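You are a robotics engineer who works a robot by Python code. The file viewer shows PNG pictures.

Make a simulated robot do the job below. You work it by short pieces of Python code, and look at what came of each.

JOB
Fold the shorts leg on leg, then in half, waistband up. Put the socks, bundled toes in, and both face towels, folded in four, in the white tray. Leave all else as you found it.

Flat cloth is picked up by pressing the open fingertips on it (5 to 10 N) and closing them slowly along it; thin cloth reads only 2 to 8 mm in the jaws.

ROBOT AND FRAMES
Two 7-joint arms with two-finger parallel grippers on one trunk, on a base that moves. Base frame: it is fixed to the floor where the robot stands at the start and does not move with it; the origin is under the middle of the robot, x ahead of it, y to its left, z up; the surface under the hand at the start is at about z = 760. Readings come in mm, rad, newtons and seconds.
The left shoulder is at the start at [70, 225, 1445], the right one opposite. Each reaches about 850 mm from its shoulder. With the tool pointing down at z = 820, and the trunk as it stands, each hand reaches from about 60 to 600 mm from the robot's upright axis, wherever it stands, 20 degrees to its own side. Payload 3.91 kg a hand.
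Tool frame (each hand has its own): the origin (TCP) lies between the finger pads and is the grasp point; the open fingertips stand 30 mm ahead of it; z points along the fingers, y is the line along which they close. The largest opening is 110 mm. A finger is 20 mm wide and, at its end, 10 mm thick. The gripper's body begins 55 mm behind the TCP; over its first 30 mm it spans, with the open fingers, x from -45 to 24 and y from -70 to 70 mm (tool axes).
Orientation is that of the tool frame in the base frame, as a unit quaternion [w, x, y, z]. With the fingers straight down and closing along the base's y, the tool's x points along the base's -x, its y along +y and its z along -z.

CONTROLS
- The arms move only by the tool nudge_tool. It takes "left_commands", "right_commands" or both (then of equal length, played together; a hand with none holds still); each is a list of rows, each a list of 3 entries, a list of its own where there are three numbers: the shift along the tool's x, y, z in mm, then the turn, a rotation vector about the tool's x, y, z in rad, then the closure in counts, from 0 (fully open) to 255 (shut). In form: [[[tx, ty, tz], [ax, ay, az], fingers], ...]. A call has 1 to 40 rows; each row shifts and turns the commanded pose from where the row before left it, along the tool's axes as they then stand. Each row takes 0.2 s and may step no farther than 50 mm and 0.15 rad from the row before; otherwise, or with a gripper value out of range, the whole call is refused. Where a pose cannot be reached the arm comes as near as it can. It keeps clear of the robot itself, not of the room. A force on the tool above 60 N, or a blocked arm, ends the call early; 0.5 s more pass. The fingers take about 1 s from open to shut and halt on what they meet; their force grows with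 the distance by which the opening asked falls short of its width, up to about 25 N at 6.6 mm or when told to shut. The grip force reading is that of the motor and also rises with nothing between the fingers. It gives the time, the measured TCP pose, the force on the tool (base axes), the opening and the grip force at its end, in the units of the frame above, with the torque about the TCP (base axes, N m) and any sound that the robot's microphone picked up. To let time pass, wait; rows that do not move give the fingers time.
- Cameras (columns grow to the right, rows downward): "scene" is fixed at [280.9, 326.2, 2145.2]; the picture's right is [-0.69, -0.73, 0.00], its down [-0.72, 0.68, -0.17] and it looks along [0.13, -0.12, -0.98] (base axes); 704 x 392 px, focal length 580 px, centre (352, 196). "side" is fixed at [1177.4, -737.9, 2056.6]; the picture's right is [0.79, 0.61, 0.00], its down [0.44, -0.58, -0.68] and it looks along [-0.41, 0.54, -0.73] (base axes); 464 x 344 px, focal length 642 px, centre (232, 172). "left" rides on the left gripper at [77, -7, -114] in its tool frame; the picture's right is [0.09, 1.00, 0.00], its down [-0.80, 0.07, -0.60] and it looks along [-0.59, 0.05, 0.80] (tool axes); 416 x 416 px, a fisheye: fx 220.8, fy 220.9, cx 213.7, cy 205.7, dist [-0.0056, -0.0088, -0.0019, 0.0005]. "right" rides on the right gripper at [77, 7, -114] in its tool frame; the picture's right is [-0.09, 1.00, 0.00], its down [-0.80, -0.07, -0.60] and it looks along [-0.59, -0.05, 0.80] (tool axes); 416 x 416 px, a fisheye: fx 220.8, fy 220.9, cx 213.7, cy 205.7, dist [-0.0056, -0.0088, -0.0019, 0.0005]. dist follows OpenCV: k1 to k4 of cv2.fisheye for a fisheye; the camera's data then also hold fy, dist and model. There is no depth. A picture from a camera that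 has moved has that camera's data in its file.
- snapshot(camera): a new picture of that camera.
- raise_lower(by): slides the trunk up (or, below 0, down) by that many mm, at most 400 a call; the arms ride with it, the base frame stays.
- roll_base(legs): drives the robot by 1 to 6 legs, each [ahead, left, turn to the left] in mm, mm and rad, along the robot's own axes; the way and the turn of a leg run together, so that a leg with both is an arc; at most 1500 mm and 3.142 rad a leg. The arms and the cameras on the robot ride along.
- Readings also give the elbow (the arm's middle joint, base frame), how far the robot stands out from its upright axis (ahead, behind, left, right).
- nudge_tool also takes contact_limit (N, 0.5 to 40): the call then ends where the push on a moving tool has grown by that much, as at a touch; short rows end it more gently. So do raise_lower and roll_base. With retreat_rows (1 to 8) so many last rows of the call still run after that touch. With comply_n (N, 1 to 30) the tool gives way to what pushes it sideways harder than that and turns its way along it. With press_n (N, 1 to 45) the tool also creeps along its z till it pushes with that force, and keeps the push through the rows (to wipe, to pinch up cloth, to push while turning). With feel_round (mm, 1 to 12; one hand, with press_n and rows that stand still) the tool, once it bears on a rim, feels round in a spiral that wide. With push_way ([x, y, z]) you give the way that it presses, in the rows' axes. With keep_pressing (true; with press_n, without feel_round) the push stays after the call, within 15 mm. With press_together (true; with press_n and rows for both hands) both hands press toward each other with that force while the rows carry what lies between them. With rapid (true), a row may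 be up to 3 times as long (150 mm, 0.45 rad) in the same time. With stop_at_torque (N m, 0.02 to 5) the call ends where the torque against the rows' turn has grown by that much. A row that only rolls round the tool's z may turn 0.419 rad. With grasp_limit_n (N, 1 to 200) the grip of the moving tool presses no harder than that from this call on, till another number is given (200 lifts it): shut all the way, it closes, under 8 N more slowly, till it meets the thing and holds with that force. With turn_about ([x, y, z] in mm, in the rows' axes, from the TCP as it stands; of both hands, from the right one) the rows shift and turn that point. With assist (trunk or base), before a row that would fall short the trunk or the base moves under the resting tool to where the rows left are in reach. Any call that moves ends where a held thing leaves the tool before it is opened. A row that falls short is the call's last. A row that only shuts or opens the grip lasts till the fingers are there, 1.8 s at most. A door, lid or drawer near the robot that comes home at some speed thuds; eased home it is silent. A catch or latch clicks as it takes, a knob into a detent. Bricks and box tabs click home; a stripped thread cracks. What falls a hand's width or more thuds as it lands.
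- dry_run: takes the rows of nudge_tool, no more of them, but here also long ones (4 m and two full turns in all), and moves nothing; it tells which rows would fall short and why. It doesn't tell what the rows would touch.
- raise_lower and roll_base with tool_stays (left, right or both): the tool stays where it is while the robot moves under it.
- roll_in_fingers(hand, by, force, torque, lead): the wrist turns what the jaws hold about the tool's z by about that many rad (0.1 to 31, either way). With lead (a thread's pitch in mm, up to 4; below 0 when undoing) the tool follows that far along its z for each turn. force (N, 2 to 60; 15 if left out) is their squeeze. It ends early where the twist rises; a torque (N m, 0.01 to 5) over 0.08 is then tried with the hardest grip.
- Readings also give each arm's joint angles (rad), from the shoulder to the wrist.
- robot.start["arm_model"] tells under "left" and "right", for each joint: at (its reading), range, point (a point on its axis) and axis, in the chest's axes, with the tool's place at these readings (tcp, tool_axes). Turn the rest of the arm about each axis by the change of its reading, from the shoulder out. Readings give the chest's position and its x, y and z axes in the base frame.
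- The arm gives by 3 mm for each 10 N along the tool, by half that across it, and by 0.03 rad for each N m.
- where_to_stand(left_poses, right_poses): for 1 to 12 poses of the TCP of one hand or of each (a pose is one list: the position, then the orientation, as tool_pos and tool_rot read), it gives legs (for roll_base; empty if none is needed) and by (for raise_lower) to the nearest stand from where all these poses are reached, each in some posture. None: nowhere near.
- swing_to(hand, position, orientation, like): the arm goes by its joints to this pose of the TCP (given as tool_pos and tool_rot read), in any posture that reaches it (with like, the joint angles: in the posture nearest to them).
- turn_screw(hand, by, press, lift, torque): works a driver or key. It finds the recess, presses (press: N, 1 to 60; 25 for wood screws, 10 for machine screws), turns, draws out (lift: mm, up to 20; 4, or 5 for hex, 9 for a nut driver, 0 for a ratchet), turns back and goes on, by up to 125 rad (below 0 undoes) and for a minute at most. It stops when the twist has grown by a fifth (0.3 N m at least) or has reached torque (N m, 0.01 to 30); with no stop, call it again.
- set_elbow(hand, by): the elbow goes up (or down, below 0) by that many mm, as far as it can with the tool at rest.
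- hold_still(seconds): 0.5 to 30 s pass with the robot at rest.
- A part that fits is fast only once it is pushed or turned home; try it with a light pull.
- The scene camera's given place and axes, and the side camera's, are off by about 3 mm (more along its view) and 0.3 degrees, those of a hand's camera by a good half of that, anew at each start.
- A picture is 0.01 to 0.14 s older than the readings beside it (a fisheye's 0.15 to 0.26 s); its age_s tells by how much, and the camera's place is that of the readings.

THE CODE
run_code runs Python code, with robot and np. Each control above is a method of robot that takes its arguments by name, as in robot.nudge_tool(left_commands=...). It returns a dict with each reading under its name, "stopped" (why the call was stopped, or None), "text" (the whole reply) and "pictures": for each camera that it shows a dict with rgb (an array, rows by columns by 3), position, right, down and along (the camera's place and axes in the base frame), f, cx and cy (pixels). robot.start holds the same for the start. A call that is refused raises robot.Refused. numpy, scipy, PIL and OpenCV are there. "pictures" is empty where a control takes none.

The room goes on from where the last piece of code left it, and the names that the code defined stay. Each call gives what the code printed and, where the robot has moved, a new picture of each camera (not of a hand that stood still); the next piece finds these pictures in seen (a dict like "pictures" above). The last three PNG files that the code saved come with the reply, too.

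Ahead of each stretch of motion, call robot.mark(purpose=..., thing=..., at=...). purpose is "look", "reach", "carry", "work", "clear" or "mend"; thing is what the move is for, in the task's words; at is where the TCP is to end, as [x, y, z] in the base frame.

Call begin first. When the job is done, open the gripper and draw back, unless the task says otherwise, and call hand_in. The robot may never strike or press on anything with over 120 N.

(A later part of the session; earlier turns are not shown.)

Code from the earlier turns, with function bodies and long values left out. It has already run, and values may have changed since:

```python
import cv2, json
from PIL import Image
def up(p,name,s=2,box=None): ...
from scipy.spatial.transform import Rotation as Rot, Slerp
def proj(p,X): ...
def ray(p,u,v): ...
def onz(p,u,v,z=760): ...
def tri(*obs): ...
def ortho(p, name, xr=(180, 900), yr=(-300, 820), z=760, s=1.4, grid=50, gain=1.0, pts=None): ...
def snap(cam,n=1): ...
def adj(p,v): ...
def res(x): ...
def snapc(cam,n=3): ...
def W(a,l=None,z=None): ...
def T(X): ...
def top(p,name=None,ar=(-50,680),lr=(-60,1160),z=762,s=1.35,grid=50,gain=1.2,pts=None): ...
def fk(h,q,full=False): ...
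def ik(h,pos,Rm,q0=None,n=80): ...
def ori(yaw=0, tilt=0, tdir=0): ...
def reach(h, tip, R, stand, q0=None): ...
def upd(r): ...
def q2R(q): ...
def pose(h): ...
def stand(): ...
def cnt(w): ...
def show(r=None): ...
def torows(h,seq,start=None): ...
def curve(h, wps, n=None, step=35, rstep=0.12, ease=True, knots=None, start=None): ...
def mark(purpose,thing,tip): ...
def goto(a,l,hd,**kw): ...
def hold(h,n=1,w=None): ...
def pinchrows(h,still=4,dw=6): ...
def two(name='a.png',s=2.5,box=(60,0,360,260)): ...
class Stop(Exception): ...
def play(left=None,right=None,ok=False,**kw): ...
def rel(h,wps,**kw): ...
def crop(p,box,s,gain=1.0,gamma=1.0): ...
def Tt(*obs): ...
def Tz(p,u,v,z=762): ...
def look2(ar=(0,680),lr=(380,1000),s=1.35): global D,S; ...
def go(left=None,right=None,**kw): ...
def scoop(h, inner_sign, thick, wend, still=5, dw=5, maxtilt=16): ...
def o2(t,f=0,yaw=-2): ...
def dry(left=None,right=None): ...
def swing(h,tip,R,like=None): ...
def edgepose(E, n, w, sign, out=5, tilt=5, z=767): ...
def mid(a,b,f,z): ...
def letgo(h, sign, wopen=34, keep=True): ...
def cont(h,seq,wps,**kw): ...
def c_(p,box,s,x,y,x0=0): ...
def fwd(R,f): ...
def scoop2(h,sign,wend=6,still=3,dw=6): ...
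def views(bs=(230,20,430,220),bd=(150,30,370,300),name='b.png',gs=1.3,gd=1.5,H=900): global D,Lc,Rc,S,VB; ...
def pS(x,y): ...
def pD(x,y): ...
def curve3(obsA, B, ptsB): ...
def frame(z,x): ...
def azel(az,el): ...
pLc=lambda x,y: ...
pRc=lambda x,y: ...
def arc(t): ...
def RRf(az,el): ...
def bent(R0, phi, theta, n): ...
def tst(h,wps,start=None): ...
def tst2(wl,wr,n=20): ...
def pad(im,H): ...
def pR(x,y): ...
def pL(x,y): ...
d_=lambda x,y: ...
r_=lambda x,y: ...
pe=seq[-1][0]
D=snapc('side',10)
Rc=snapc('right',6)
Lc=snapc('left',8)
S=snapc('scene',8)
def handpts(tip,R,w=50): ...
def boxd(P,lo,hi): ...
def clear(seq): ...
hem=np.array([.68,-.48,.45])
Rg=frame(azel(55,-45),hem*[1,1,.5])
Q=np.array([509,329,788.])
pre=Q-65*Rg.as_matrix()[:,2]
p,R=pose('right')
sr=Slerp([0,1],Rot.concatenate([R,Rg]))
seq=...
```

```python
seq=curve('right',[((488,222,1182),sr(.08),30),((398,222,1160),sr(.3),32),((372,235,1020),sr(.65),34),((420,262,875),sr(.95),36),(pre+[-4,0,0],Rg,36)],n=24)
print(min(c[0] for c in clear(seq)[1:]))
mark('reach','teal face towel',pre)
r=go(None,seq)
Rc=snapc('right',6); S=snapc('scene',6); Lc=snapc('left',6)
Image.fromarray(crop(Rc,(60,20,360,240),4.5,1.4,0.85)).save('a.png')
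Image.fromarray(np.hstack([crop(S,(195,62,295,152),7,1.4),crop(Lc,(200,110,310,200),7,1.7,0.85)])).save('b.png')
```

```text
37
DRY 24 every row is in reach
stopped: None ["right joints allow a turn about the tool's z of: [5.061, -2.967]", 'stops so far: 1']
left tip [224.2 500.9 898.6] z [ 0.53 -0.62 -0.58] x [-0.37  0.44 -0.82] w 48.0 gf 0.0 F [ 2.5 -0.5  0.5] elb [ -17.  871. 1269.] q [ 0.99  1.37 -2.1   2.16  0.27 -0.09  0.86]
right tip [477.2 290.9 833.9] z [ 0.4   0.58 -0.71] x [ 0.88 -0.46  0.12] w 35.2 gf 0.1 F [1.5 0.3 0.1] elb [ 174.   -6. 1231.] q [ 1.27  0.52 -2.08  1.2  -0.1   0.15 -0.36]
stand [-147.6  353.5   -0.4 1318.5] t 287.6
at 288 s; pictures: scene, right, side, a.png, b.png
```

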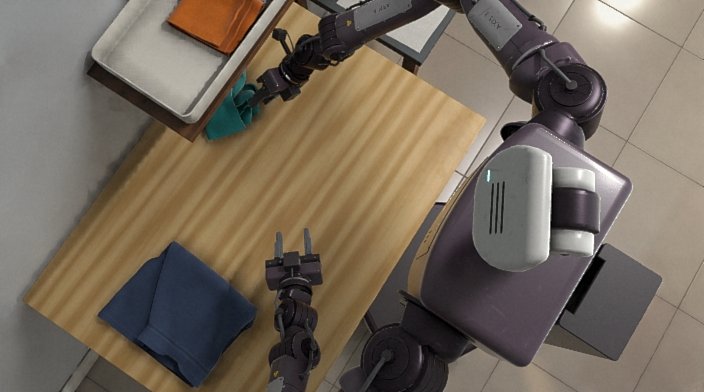

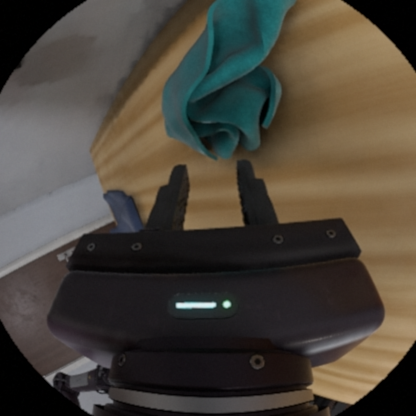

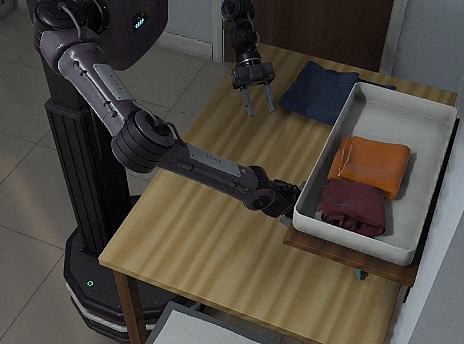

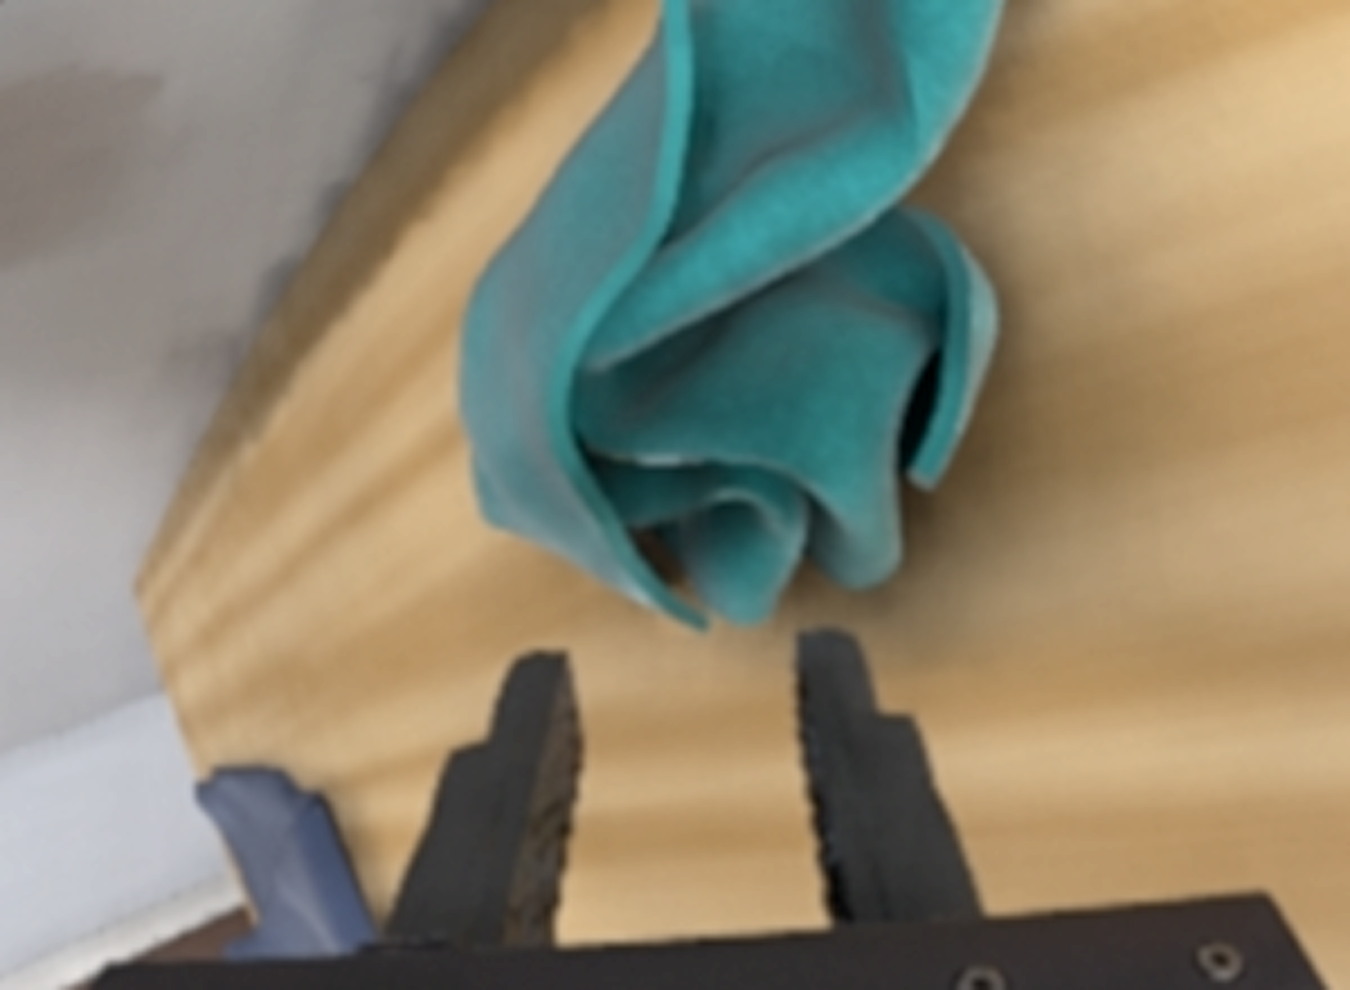

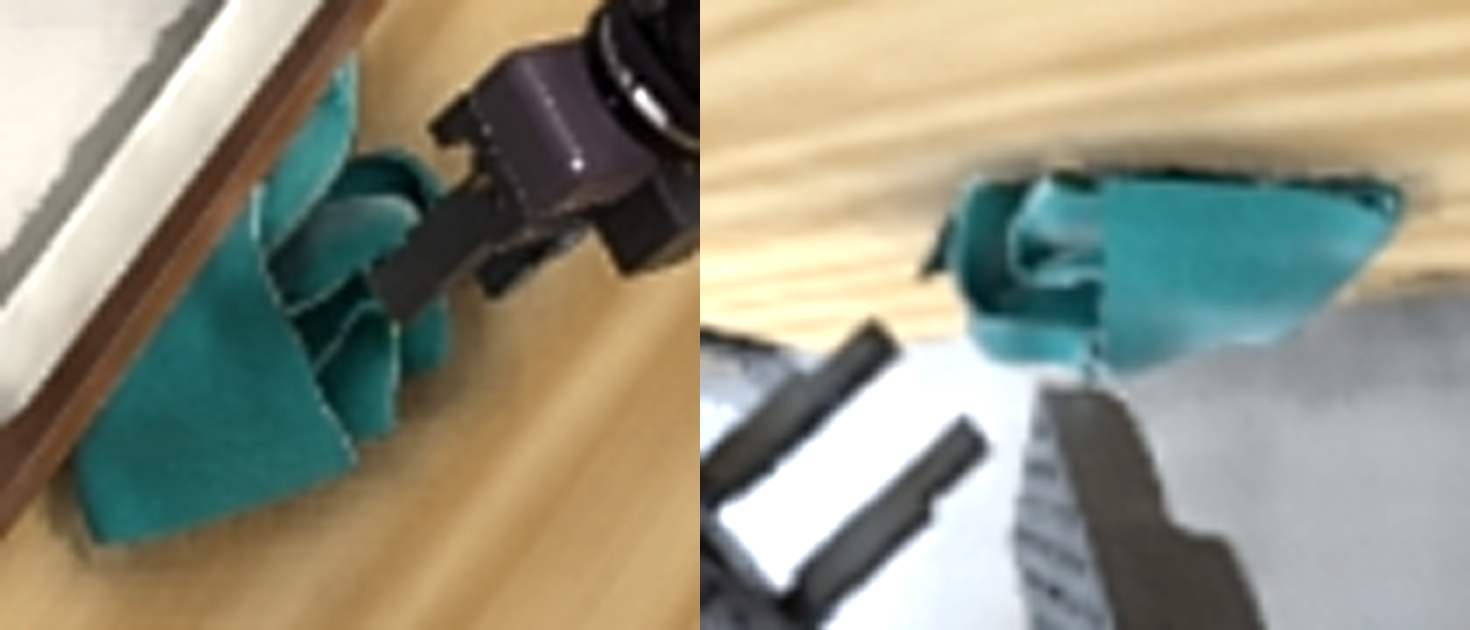

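```python
s_=lambda x,y:c_(S,(195,62,295,152),7,x,y); r_=lambda x,y:c_(Rc,(60,20,360,240),4.5,x,y)
def match(o,poly,f):
    best=None
    for (x0,y0),(x1,y1) in zip(poly[:-1],poly[1:]):
        for t in np.linspace(0,1,41):
            X,e=Tt(o,f(x0+(x1-x0)*t,y0+(y1-y0)*t))
            if best is None or e[0]<best[1]: best=(X,e[0])
    return best
print('C',Tt(s_(355,463),r_(708,626)))
hs=[(358,468),(320,395),(285,320),(262,255),(255,200)]
for pt in ((685,611),(665,595),(640,567),(620,540),(600,505),(585,470),(565,410)): print(pt,match(r_(*pt),hs,s_))
print('lobe2 tip',Tt(s_(385,436),r_(760,622)))
print('lobe2 apex',Tt(s_(372,308),r_(740,497)))
lw=[(320,372),(345,335),(372,308)]
for pt in ((635,530),(670,520),(705,503)): print('wall',pt,match(r_(*pt),lw,s_))
for pt in ((650,545),(685,530),(690,575),(720,615)): print('floor',pt,Tz(*r_(*pt),762))
print('fold tip',Tt(s_(95,545),r_(490,522)))
Image.fromarray(crop(Rc,(175,105,265,170),14,1.8,0.7)).save('a.png')
```

```text
C (array([485.2, 346.5, 773.7]), [1.9, 1.9])
(685, 611) (array([492. , 340.7, 785.3]), 0.0)
(665, 595) (array([496.8, 337.7, 792.1]), 0.1)
(640, 567) (array([503.9, 333.4, 800. ]), 0.0)
(620, 540) (array([510.1, 329.3, 806.1]), 0.1)
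(600, 505) (array([517.5, 324.5, 812. ]), 0.1)
(585, 470) (array([524.2, 319.4, 816.9]), 0.0)
(565, 410) (array([534.6, 311.2, 823.1]), 0.1)
lobe2 tip (array([482.4, 332.2, 770.9]), [1.5, 1.5])
lobe2 apex (array([505.9, 300.7, 796.5]), [3.0, 3.0])
wall (635, 530) (array([507.9, 329.9, 799.2]), 4.0)
wall (670, 520) (array([509.5, 328.5, 790.5]), 2.6)
wall (705, 503) (array([511.9, 326.8, 780.4]), 1.7)
floor (650, 545) [513.3 370.8 762. ]
floor (685, 530) [512.8 355.9 762. ]
floor (690, 575) [501.4 359.9 762. ]
floor (720, 615) [488.8 354.3 762. ]
fold tip (array([540.7, 420.1, 775.9]), [0.8, 0.8])
at 288 s; pictures: a.png
```

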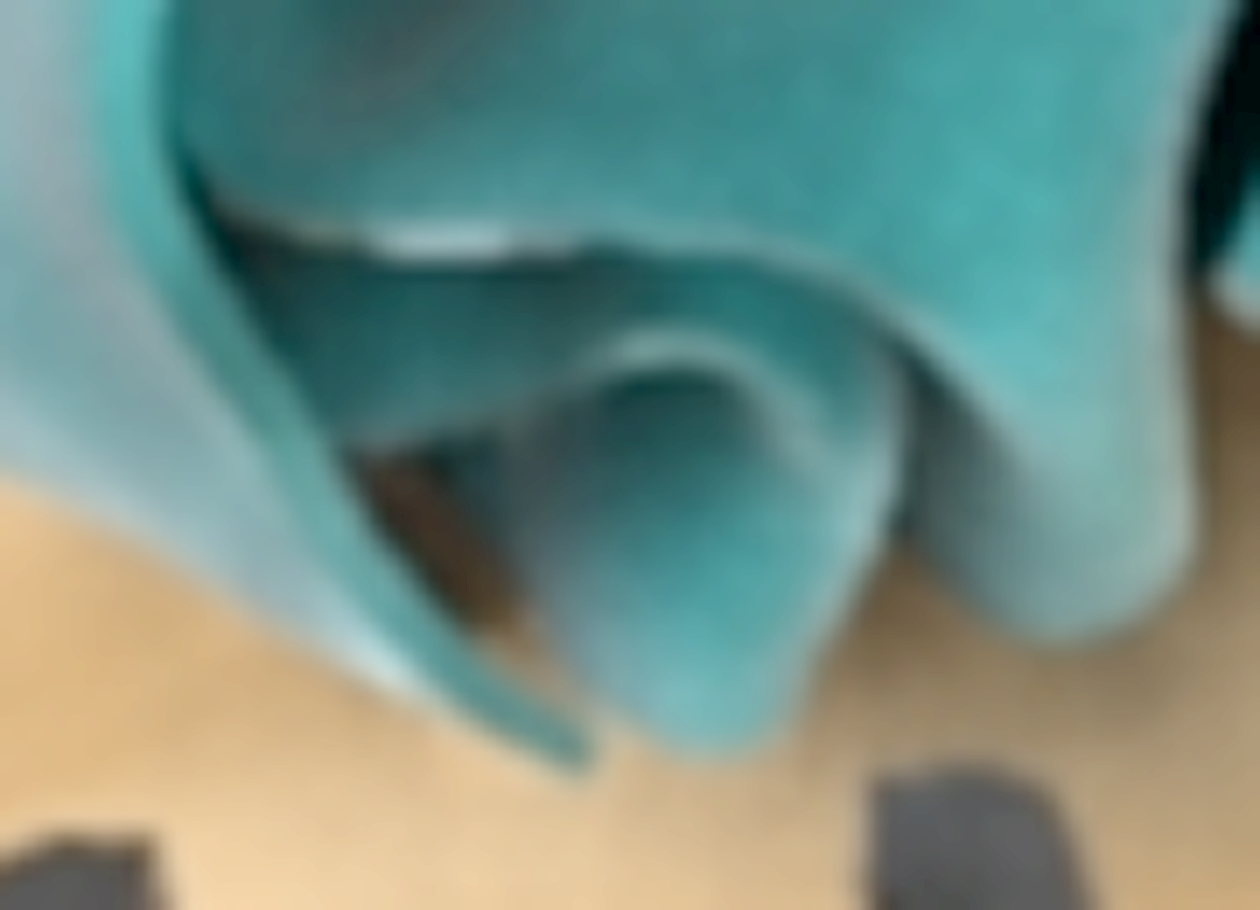

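```python
l_=lambda x,y:c_(Lc,(200,110,310,200),7,x,y,700)
pw=[(770,510),(740,497),(705,503),(670,520),(635,530),(600,542)]
for pt in ((1025,272),(1050,276),(1075,272),(1100,270)): print('wall',pt,match(l_(*pt),pw,r_))
print('C3',Tt(s_(355,463),r_(708,626),l_(1105,182)))
eb=np.array([.6,.8,.02]); eb/=np.linalg.norm(eb); eh=np.array([.58,-.39,.72]); eh-=eb*(eh@eb); eh/=np.linalg.norm(eh); nn=np.cross(eh,eb); print(eb,eh,nn)
Q=np.array([500.3,335.6,796.])
zt=.88*eb-.125*eh-.454*nn; Rg=frame(zt,eh); Mg=Rg.as_matrix(); print(Mg.T.round(2))
wg=35
def tipL(u,v): return Q+u*eb+v*nn-Mg[:,1]*wg/2
def bodylow(tip,R):
    P=np.array([(sx,sy,-85) for sx in(-26,26) for sy in(-66,66)]+[(-45,sy,-85) for sy in(-25,25)]+[(sx,wg/2+20,-50) for sx in (-12,12)]+[(sx,wg/2+10,0) for sx in (-10,10)],float)
    return (tip+P@R.as_matrix().T)[:,2].round()
for u,v in((-22,2),(8,-5),(18,2),(32,7)): print(tipL(u,v).round(1),bodylow(tipL(u,v),Rg))
seq=curve('right',[(tipL(-24,3),Rg,wg),(tipL(-6,-4),Rg,wg),(tipL(8,-6),Rg,wg)],n=9)
print(clear(seq)); print(dry(None,seq))
im=crop(Rc,(60,20,360,240),4.5,1.4,0.85).copy()
for (p,R,w) in seq:
    for sx in(-10,10):
        for off,col in((0,(255,0,0)),(10,(255,255,0))):
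            uv=proj(Rc,W(p+R.as_matrix()@np.array([sx,w/2+off,0]))); cv2.circle(im,(int((uv[0]-60)*4.5),int((uv[1]-20)*4.5)),4,col,-1)
Image.fromarray(im[300:800,400:1050]).resize((1300,1000)).save('a.png')
```

```text
wall (1025, 272) (array([505. , 299.4, 793. ]), 0.0)
wall (1050, 276) (array([509.7, 306.5, 794. ]), 0.0)
wall (1075, 272) (array([511.4, 315.5, 793.2]), 0.0)
wall (1100, 270) (array([511.5, 325.8, 793.5]), 0.0)
C3 (array([485.1, 346.3, 773.7]), [1.8, 2.1, 0.4])
[0.5999 0.7998 0.02  ] [ 0.5486 -0.4294  0.7174] [-0.5824  0.4194  0.6963]
[[ 0.64 -0.36  0.67]
 [ 0.24 -0.74 -0.63]
 [ 0.73  0.57 -0.39]]
[481.7 331.8 807.9] [865. 782. 900. 817. 826. 795. 796. 812. 784. 797.]
[503.8 352.8 803.7] [861. 778. 896. 813. 822. 791. 791. 808. 780. 793.]
[505.7 363.8 808.7] [866. 783. 901. 818. 827. 796. 797. 813. 785. 798.]
[511.2 377.1 812.5] [869. 787. 905. 822. 831. 800. 800. 816. 788. 802.]
[(65, 51), (74, 48), (80, 45), (83, 40), (90, 35), (99, 24), (110, 13), (113, 6), (113, 4)]
every row is in reach
at 288 s; pictures: scene, side, a.png
```

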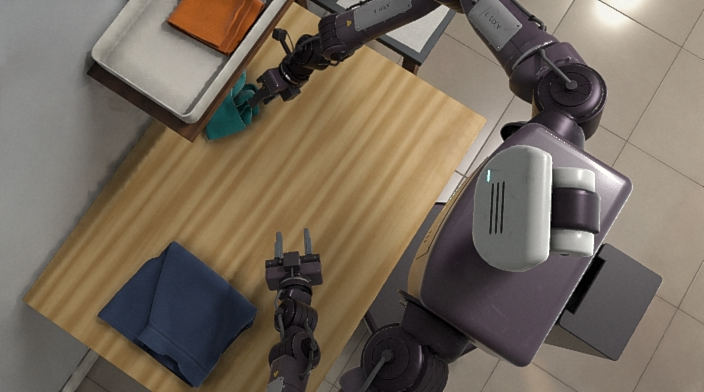

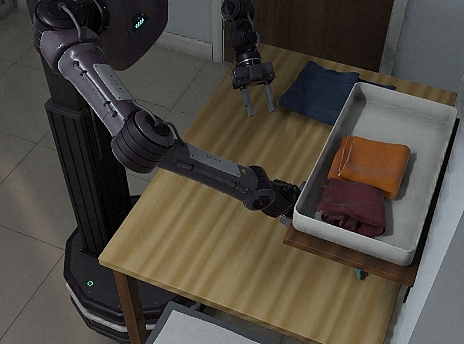

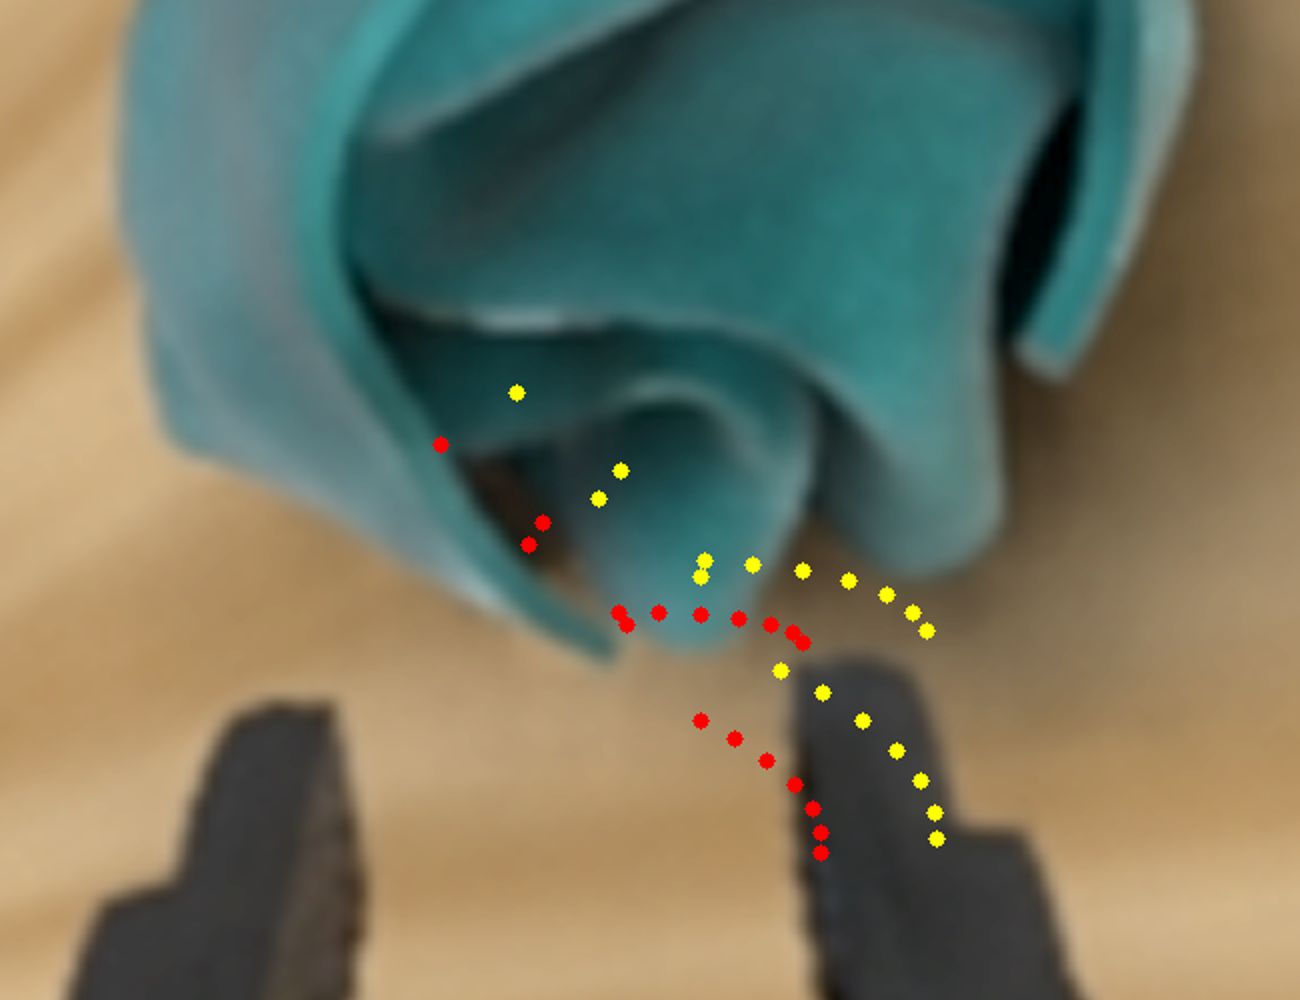

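```python
Q=np.array([497.5,337.7,792.5])
seq=curve('right',[(tipL(-24,4),Rg,wg),(tipL(-6,-4),Rg,wg),(tipL(8,-4.5),Rg,wg)],n=10,knots=[0,.55,.8,1])
mark('reach','teal face towel',tipL(32,7))
r=go(None,seq)
Rc=snapc('right',6); S=snapc('scene',6); Lc=snapc('left',6)
Image.fromarray(crop(Rc,(130,80,300,230),6,1.7,0.75)).save('a.png')
Image.fromarray(np.hstack([crop(S,(195,62,295,152),7,1.4),crop(Lc,(200,110,310,200),7,1.7,0.85)])).save('b.png')
```

```text
DRY 10 every row is in reach
stopped: None ["right joints allow a turn about the tool's z of: [5.585, -2.443]", 'stops so far: 1']
left tip [223.9 500.8 898.8] z [ 0.53 -0.63 -0.57] x [-0.37  0.44 -0.82] w 48.0 gf 0.0 F [ 2.7 -0.8  0.3] elb [ -17.  871. 1269.] q [ 0.99  1.37 -2.1   2.16  0.28 -0.09  0.86]
right tip [501.  355.6 800.7] z [ 0.73  0.57 -0.38] x [ 0.64 -0.36  0.68] w 35.2 gf 0.1 F [ 1.4  0.3 -2. ] elb [ 153.   66. 1139.] q [ 0.95  0.27 -2.1   0.86  0.52 -0.08 -0.87]
stand [-147.6  353.5   -0.4 1319.2] t 290.1
at 290 s; pictures: scene, right, side, a.png, b.png
```

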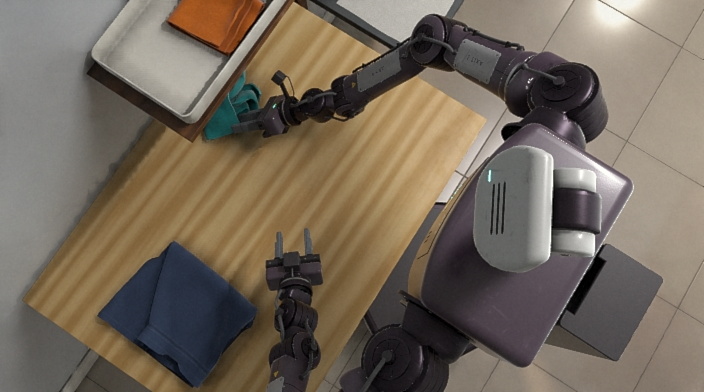

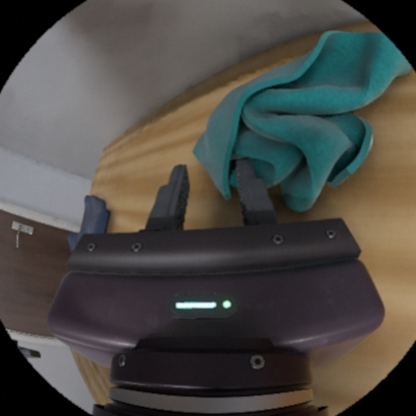

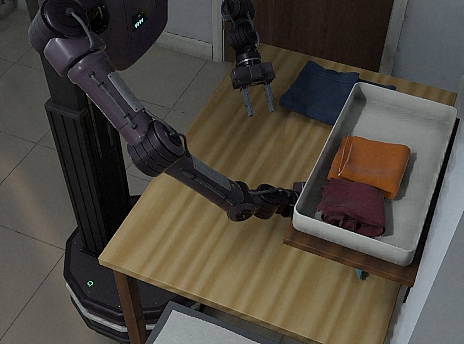

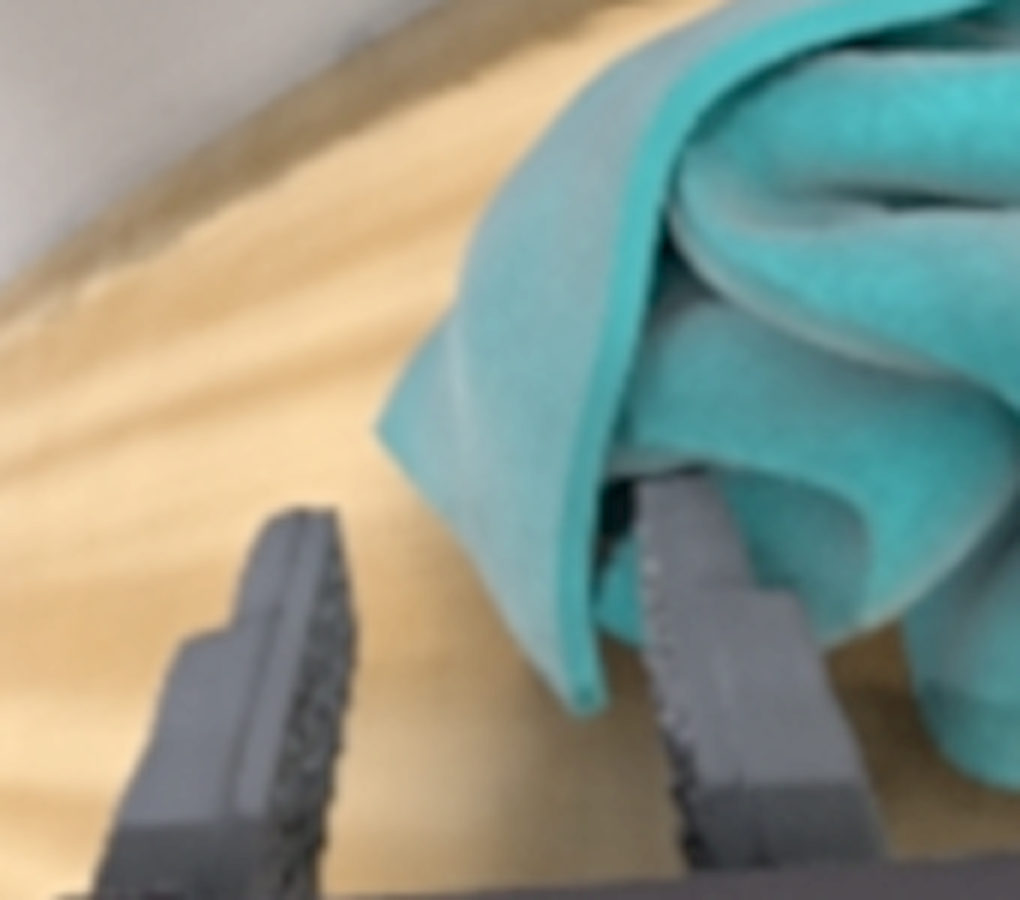

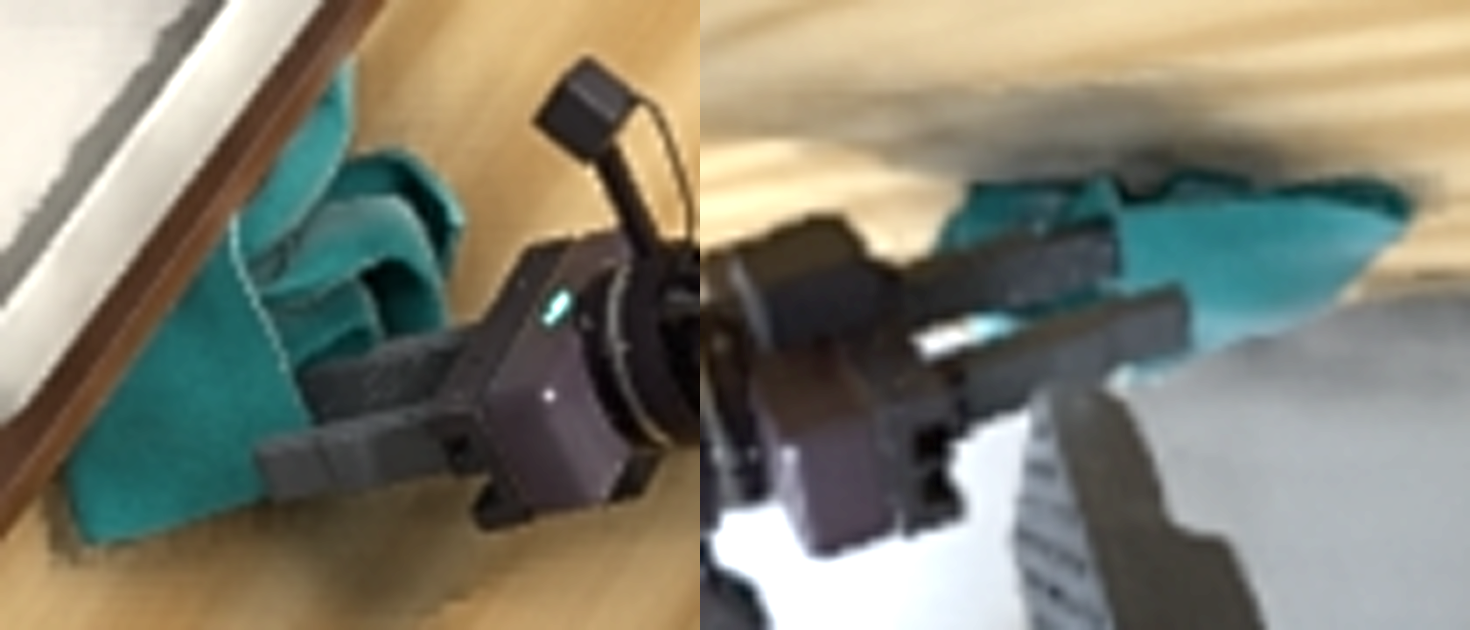

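```python
s_=lambda x,y:c_(S,(195,62,295,152),7,x,y); r_=lambda x,y:c_(Rc,(130,80,300,230),6,x,y); l_=lambda x,y:c_(Lc,(200,110,310,200),7,x,y,700)
p,R=pose('right'); M=R.as_matrix()
C,e=Tt(r_(585,712),l_(1118,207)); print('C',C,e,((C-p)@M).round(1))
hs=[(330,462),(312,420),(290,365),(262,305),(238,250),(233,215)]
for pt in ((580,660),(578,600),(580,540),(586,480),(597,420),(612,350),(640,220)):
    X,e=match(r_(*pt),hs,s_); print(pt,X,e,((X-p)@M).round(1))
ws=[(290,375),(305,355),(335,338),(375,325)]
for pt in ((620,460),(700,460),(800,475),(860,500)):
    X,e=match(r_(*pt),ws,s_); print('wall',pt,X,e,((X-p)@M).round(1))
X,e=Tt(r_(378,430),s_(85,540),l_(1412,210)); print('fold tip',X,e,((X-p)@M).round(1))
```

```text
C [485.2 352.3 783.8] [1.7, 1.7] [-20.4   9.1  -6.9]
(580, 660) [490.6 349.5 791.4] 0.1 [-10.7   7.8  -7.4]
(578, 600) [495.8 345.6 797.6] 0.1 [-1.8  8.  -8.3]
(580, 540) [500.8 341.8 802.9] 0.1 [ 6.4  8.8 -8.8]
(586, 480) [505.7 338.  807.6] 0.1 [14.1  9.8 -9.2]
(597, 420) [510.8 334.4 811.3] 0.1 [21.1 11.4 -9. ]
(612, 350) [516.9 330.4 815. ] 0.0 [29.  13.6 -8.3]
(640, 220) [528.  323.3 821.5] 0.1 [43.1 17.5 -6.7]
wall (620, 460) [499.7 321.3 820.3] 0.0 [ 24.9  12.7 -28. ]
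wall (700, 460) [512.9 332.1 795.7] 0.0 [12.7 23.4 -2.8]
wall (800, 475) [519.3 330.4 777.7] 0.0 [ 5.3 37.6  7.8]
wall (860, 500) [508.  313.2 790. ] 0.0 [ 12.6  39.7 -15. ]
fold tip [544.4 422.1 775.7] [1.9, 2.0, 1.9] [-13.1 -22.5  79.1]
at 290 s; pictures: none, as the robot has not moved
```

```python
p,R=pose('right'); M=R.as_matrix()
seq=curve('right',[(p+M@np.array(d,float),R,35) for d in ((0,-14,3),(0,-23,12),(1,-31,24))],n=7)
r=go(None,seq,quiet=True)
Rc=snapc('right',6); S=snapc('scene',6); Lc=snapc('left',6)
Image.fromarray(crop(Rc,(130,80,320,240),5.5,1.7,0.75)).save('a.png')
Image.fromarray(np.hstack([crop(S,(195,62,295,152),7,1.4),crop(Lc,(200,110,330,200),7,1.7,0.85)])).save('b.png')
```

```text
DRY 7 every row is in reach
at 292 s; pictures: scene, right, side, a.png, b.png
```

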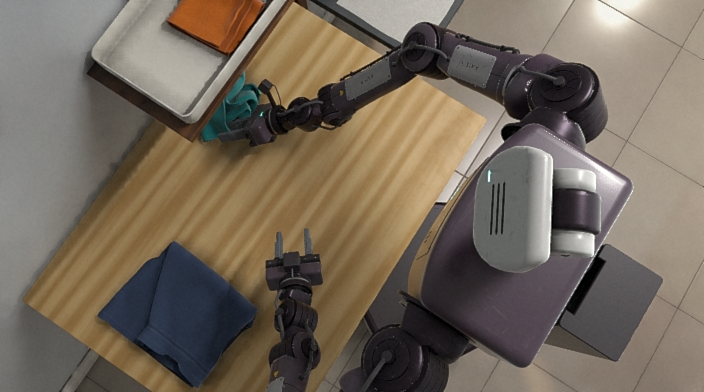

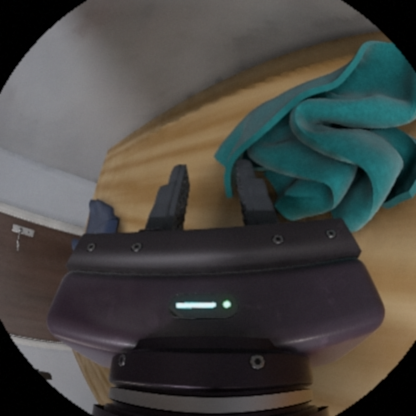

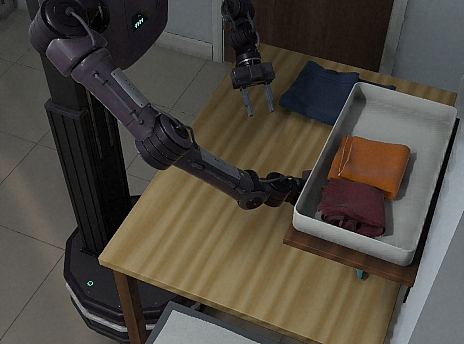

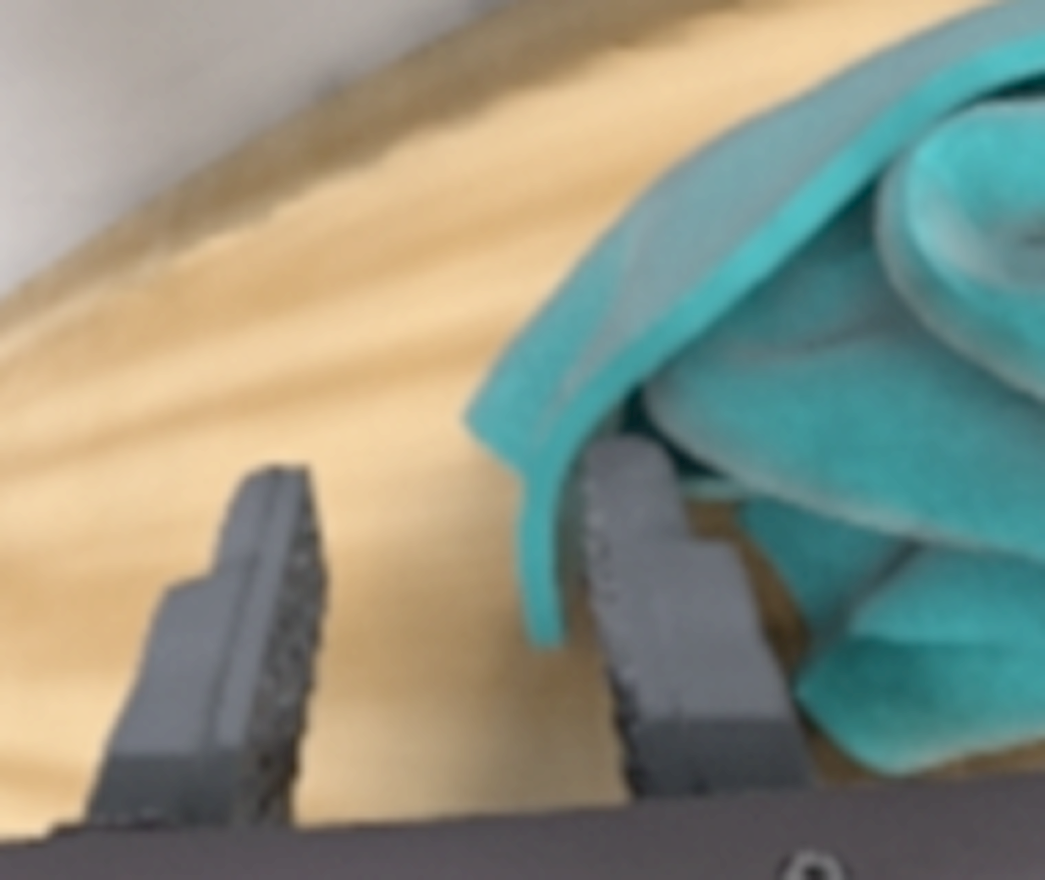

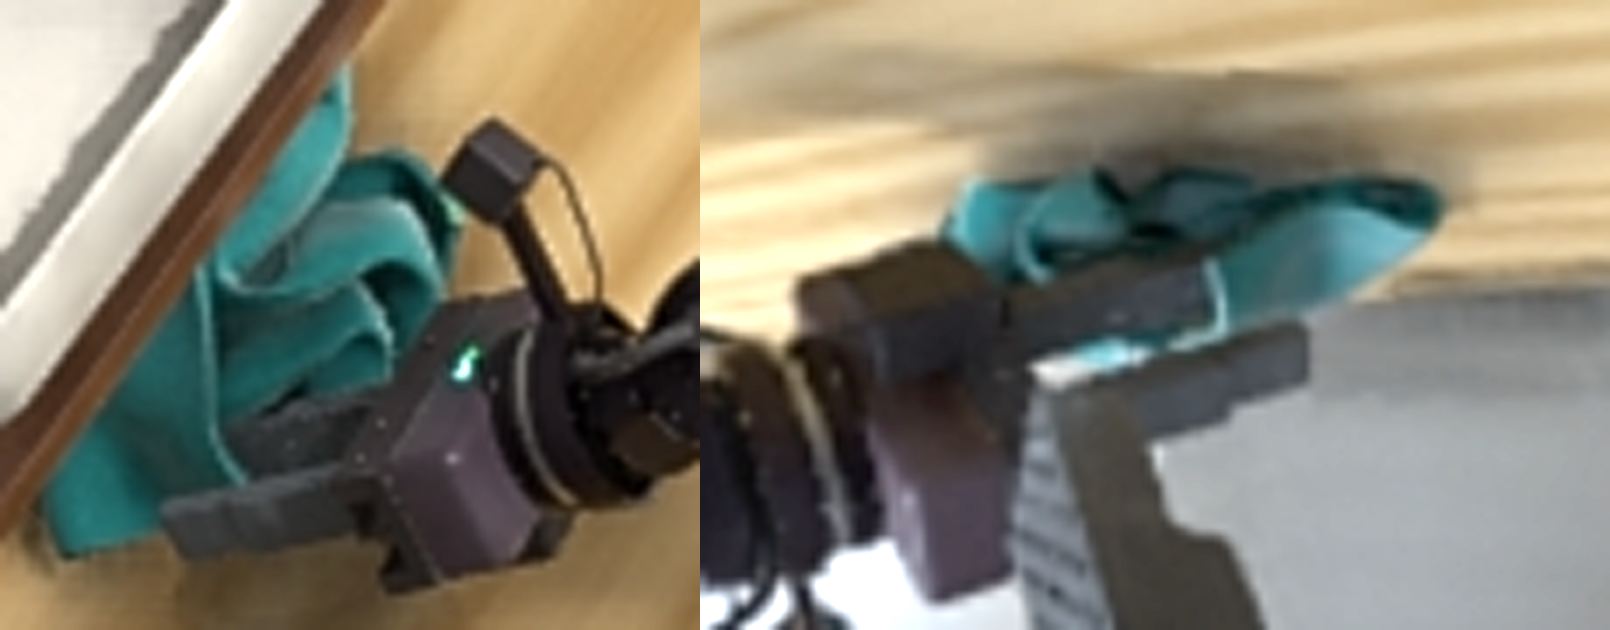

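```python
s_=lambda x,y:c_(S,(195,62,295,152),7,x,y); r_=lambda x,y:c_(Rc,(130,80,320,240),5.5,x,y); l_=lambda x,y:c_(Lc,(200,110,330,200),7,x,y,700)
p,R=pose('right'); M=R.as_matrix(); print(p)
C,e=Tt(r_(547,645),l_(1212,260)); print('C',C,e,((C-p)@M).round(1))
hs=[(270,520),(243,482),(222,450),(213,410),(212,340),(210,270),(215,240)]
for pt in ((540,590),(538,530),(548,470),(580,420),(630,370),(720,290),(830,200)):
    X,e=match(r_(*pt),hs,s_); print(pt,X,e,((X-p)@M).round(1))
ws=[(215,440),(235,420),(275,385),(330,355),(375,330)]
for pt in ((648,400),(680,445),(750,485),(850,520),(1000,550)):
    X,e=match(r_(*pt),ws,s_); print('wall',pt,X,e,((X-p)@M).round(1))
X,e=Tt(r_(467,420),s_(62,552),l_(1440,205)); print('fold tip',X,e,((X-p)@M).round(1))
Image.fromarray(np.hstack([crop(S,(195,100,260,150),12,1.7,.8),crop(Lc,(250,125,315,175),12,2,0.75)])).save('b.png')
Image.fromarray(crop(Rc,(205,125,285,215),10,2.2,0.7)).save('a.png')
```

```text
[511.2666 391.2671 811.0147]
C [494.5 380.5 800.6] [1.2, 1.2] [-13.9  10.3 -14.3]
(540, 590) [500.  377.5 808.5] 0.1 [ -3.9   8.9 -15.1]
(538, 530) [506.  374.8 813.6] 0.0 [  4.3   9.2 -14.2]
(548, 470) [511.8 371.2 817.5] 0.0 [ 12.   10.9 -13.5]
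(580, 420) [517.  366.2 818.9] 0.1 [ 18.1  15.  -13.2]
(630, 370) [522.5 359.9 818.7] 0.1 [ 23.7  21.1 -12.7]
(720, 290) [530.8 348.4 818.8] 0.1 [ 33.3  31.6 -13.3]
(830, 200) [540.8 335.3 817.8] 0.1 [ 43.7  44.3 -13.1]
wall (648, 400) [507.7 347.8 829. ] 3.3 [ 25.6  19.9 -34.3]
wall (680, 445) [518.8 362.7 803.6] 1.3 [10.1 27.6 -8. ]
wall (750, 485) [506.1 341.9 818. ] 0.0 [ 19.3  30.7 -34.6]
wall (850, 520) [503.4 332.5 812.9] 0.0 [ 17.5  40.2 -40. ]
wall (1000, 550) [507.4 323.6 792.9] 0.0 [  9.7  60.3 -34.5]
fold tip [548.4 430.7 775.1] [3.4, 2.8, 3.3] [-14.8   2.7  63.2]
at 292 s; pictures: b.png, a.png
```

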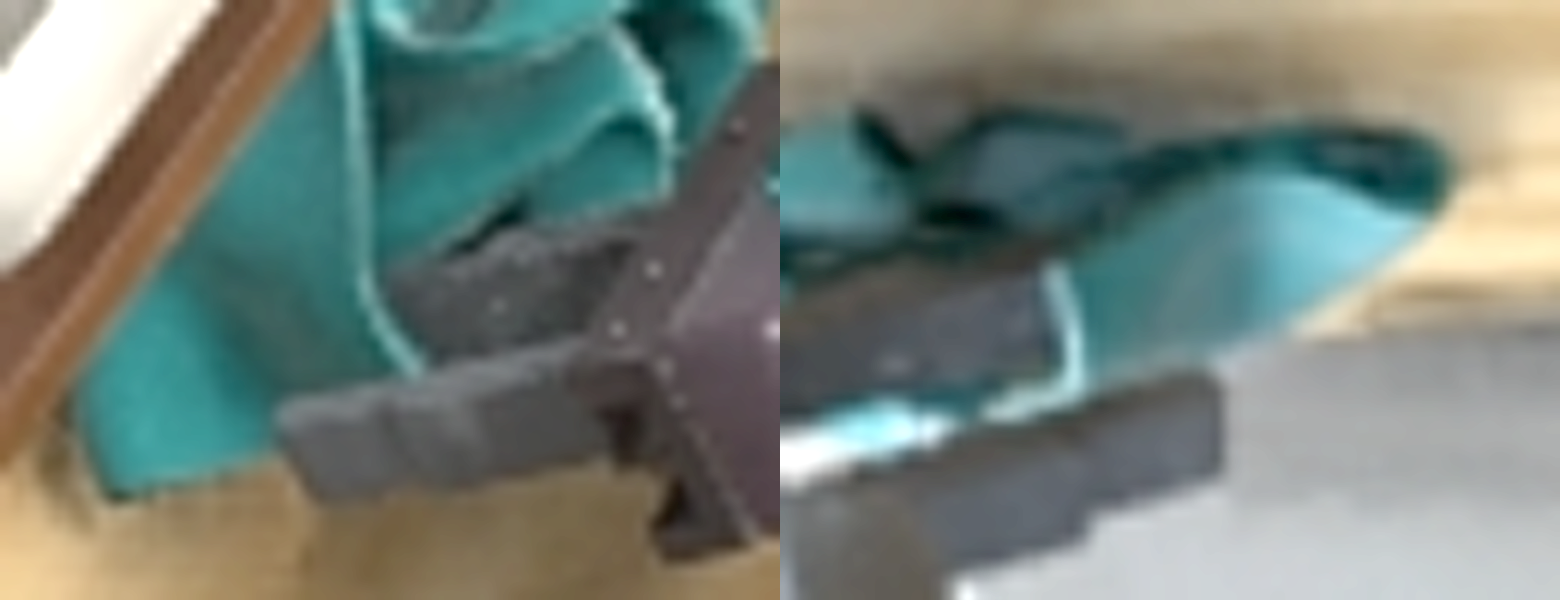

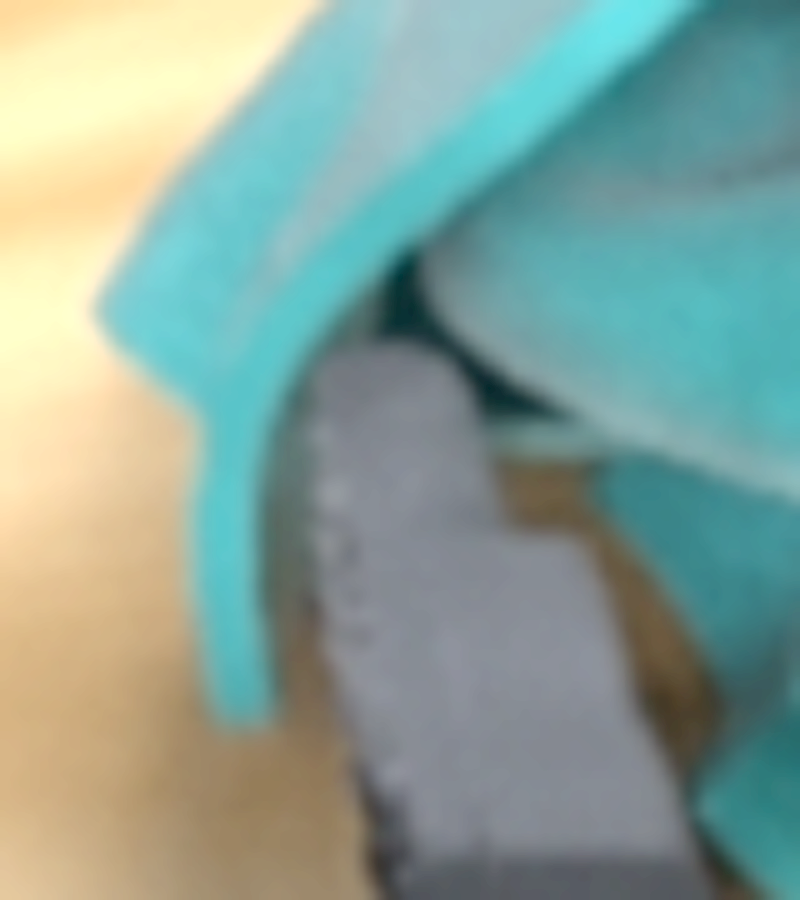

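```python
p,R=pose('right'); M=R.as_matrix()
seq=[(p+M@np.array([0,(35-w)/2+1.5*k,3.5*k]),R,w) for w,k in ((28,.3),(21,.7),(14,1),(8,1),(4,1))]
seq[-1]=(seq[-1][0],R,0); seq+=[seq[-1]]*3
r=go(None,seq)
Rc=snapc('right',6); S=snapc('scene',6); Lc=snapc('left',6)
Image.fromarray(crop(Rc,(130,80,320,240),5.5,1.7,0.75)).save('a.png')
Image.fromarray(np.hstack([crop(S,(195,62,295,152),7,1.4),crop(Lc,(200,110,330,200),7,1.7,0.85)])).save('b.png')
```

```text
DRY 8 every row is in reach
stopped: None ["right joints allow a turn about the tool's z of: [5.061, -2.618]", 'stops so far: 1']
left tip [223.9 500.8 898.8] z [ 0.53 -0.63 -0.57] x [-0.37  0.44 -0.82] w 48.0 gf 0.0 F [ 2.7 -0.8  0.3] elb [ -17.  871. 1269.] q [ 0.99  1.37 -2.1   2.16  0.28 -0.09  0.86]
right tip [517.8 381.2 799.3] z [ 0.72  0.57 -0.39] x [ 0.65 -0.36  0.68] w 2.6 gf 24.9 F [ 2.7  0.6 -1.7] elb [ 153.   97. 1132.] q [ 0.92  0.17 -2.07  0.72  0.46 -0.05 -0.85]
stand [-147.6  353.5   -0.4 1319.2] t 294.3
at 294 s; pictures: scene, right, side, a.png, b.png
```

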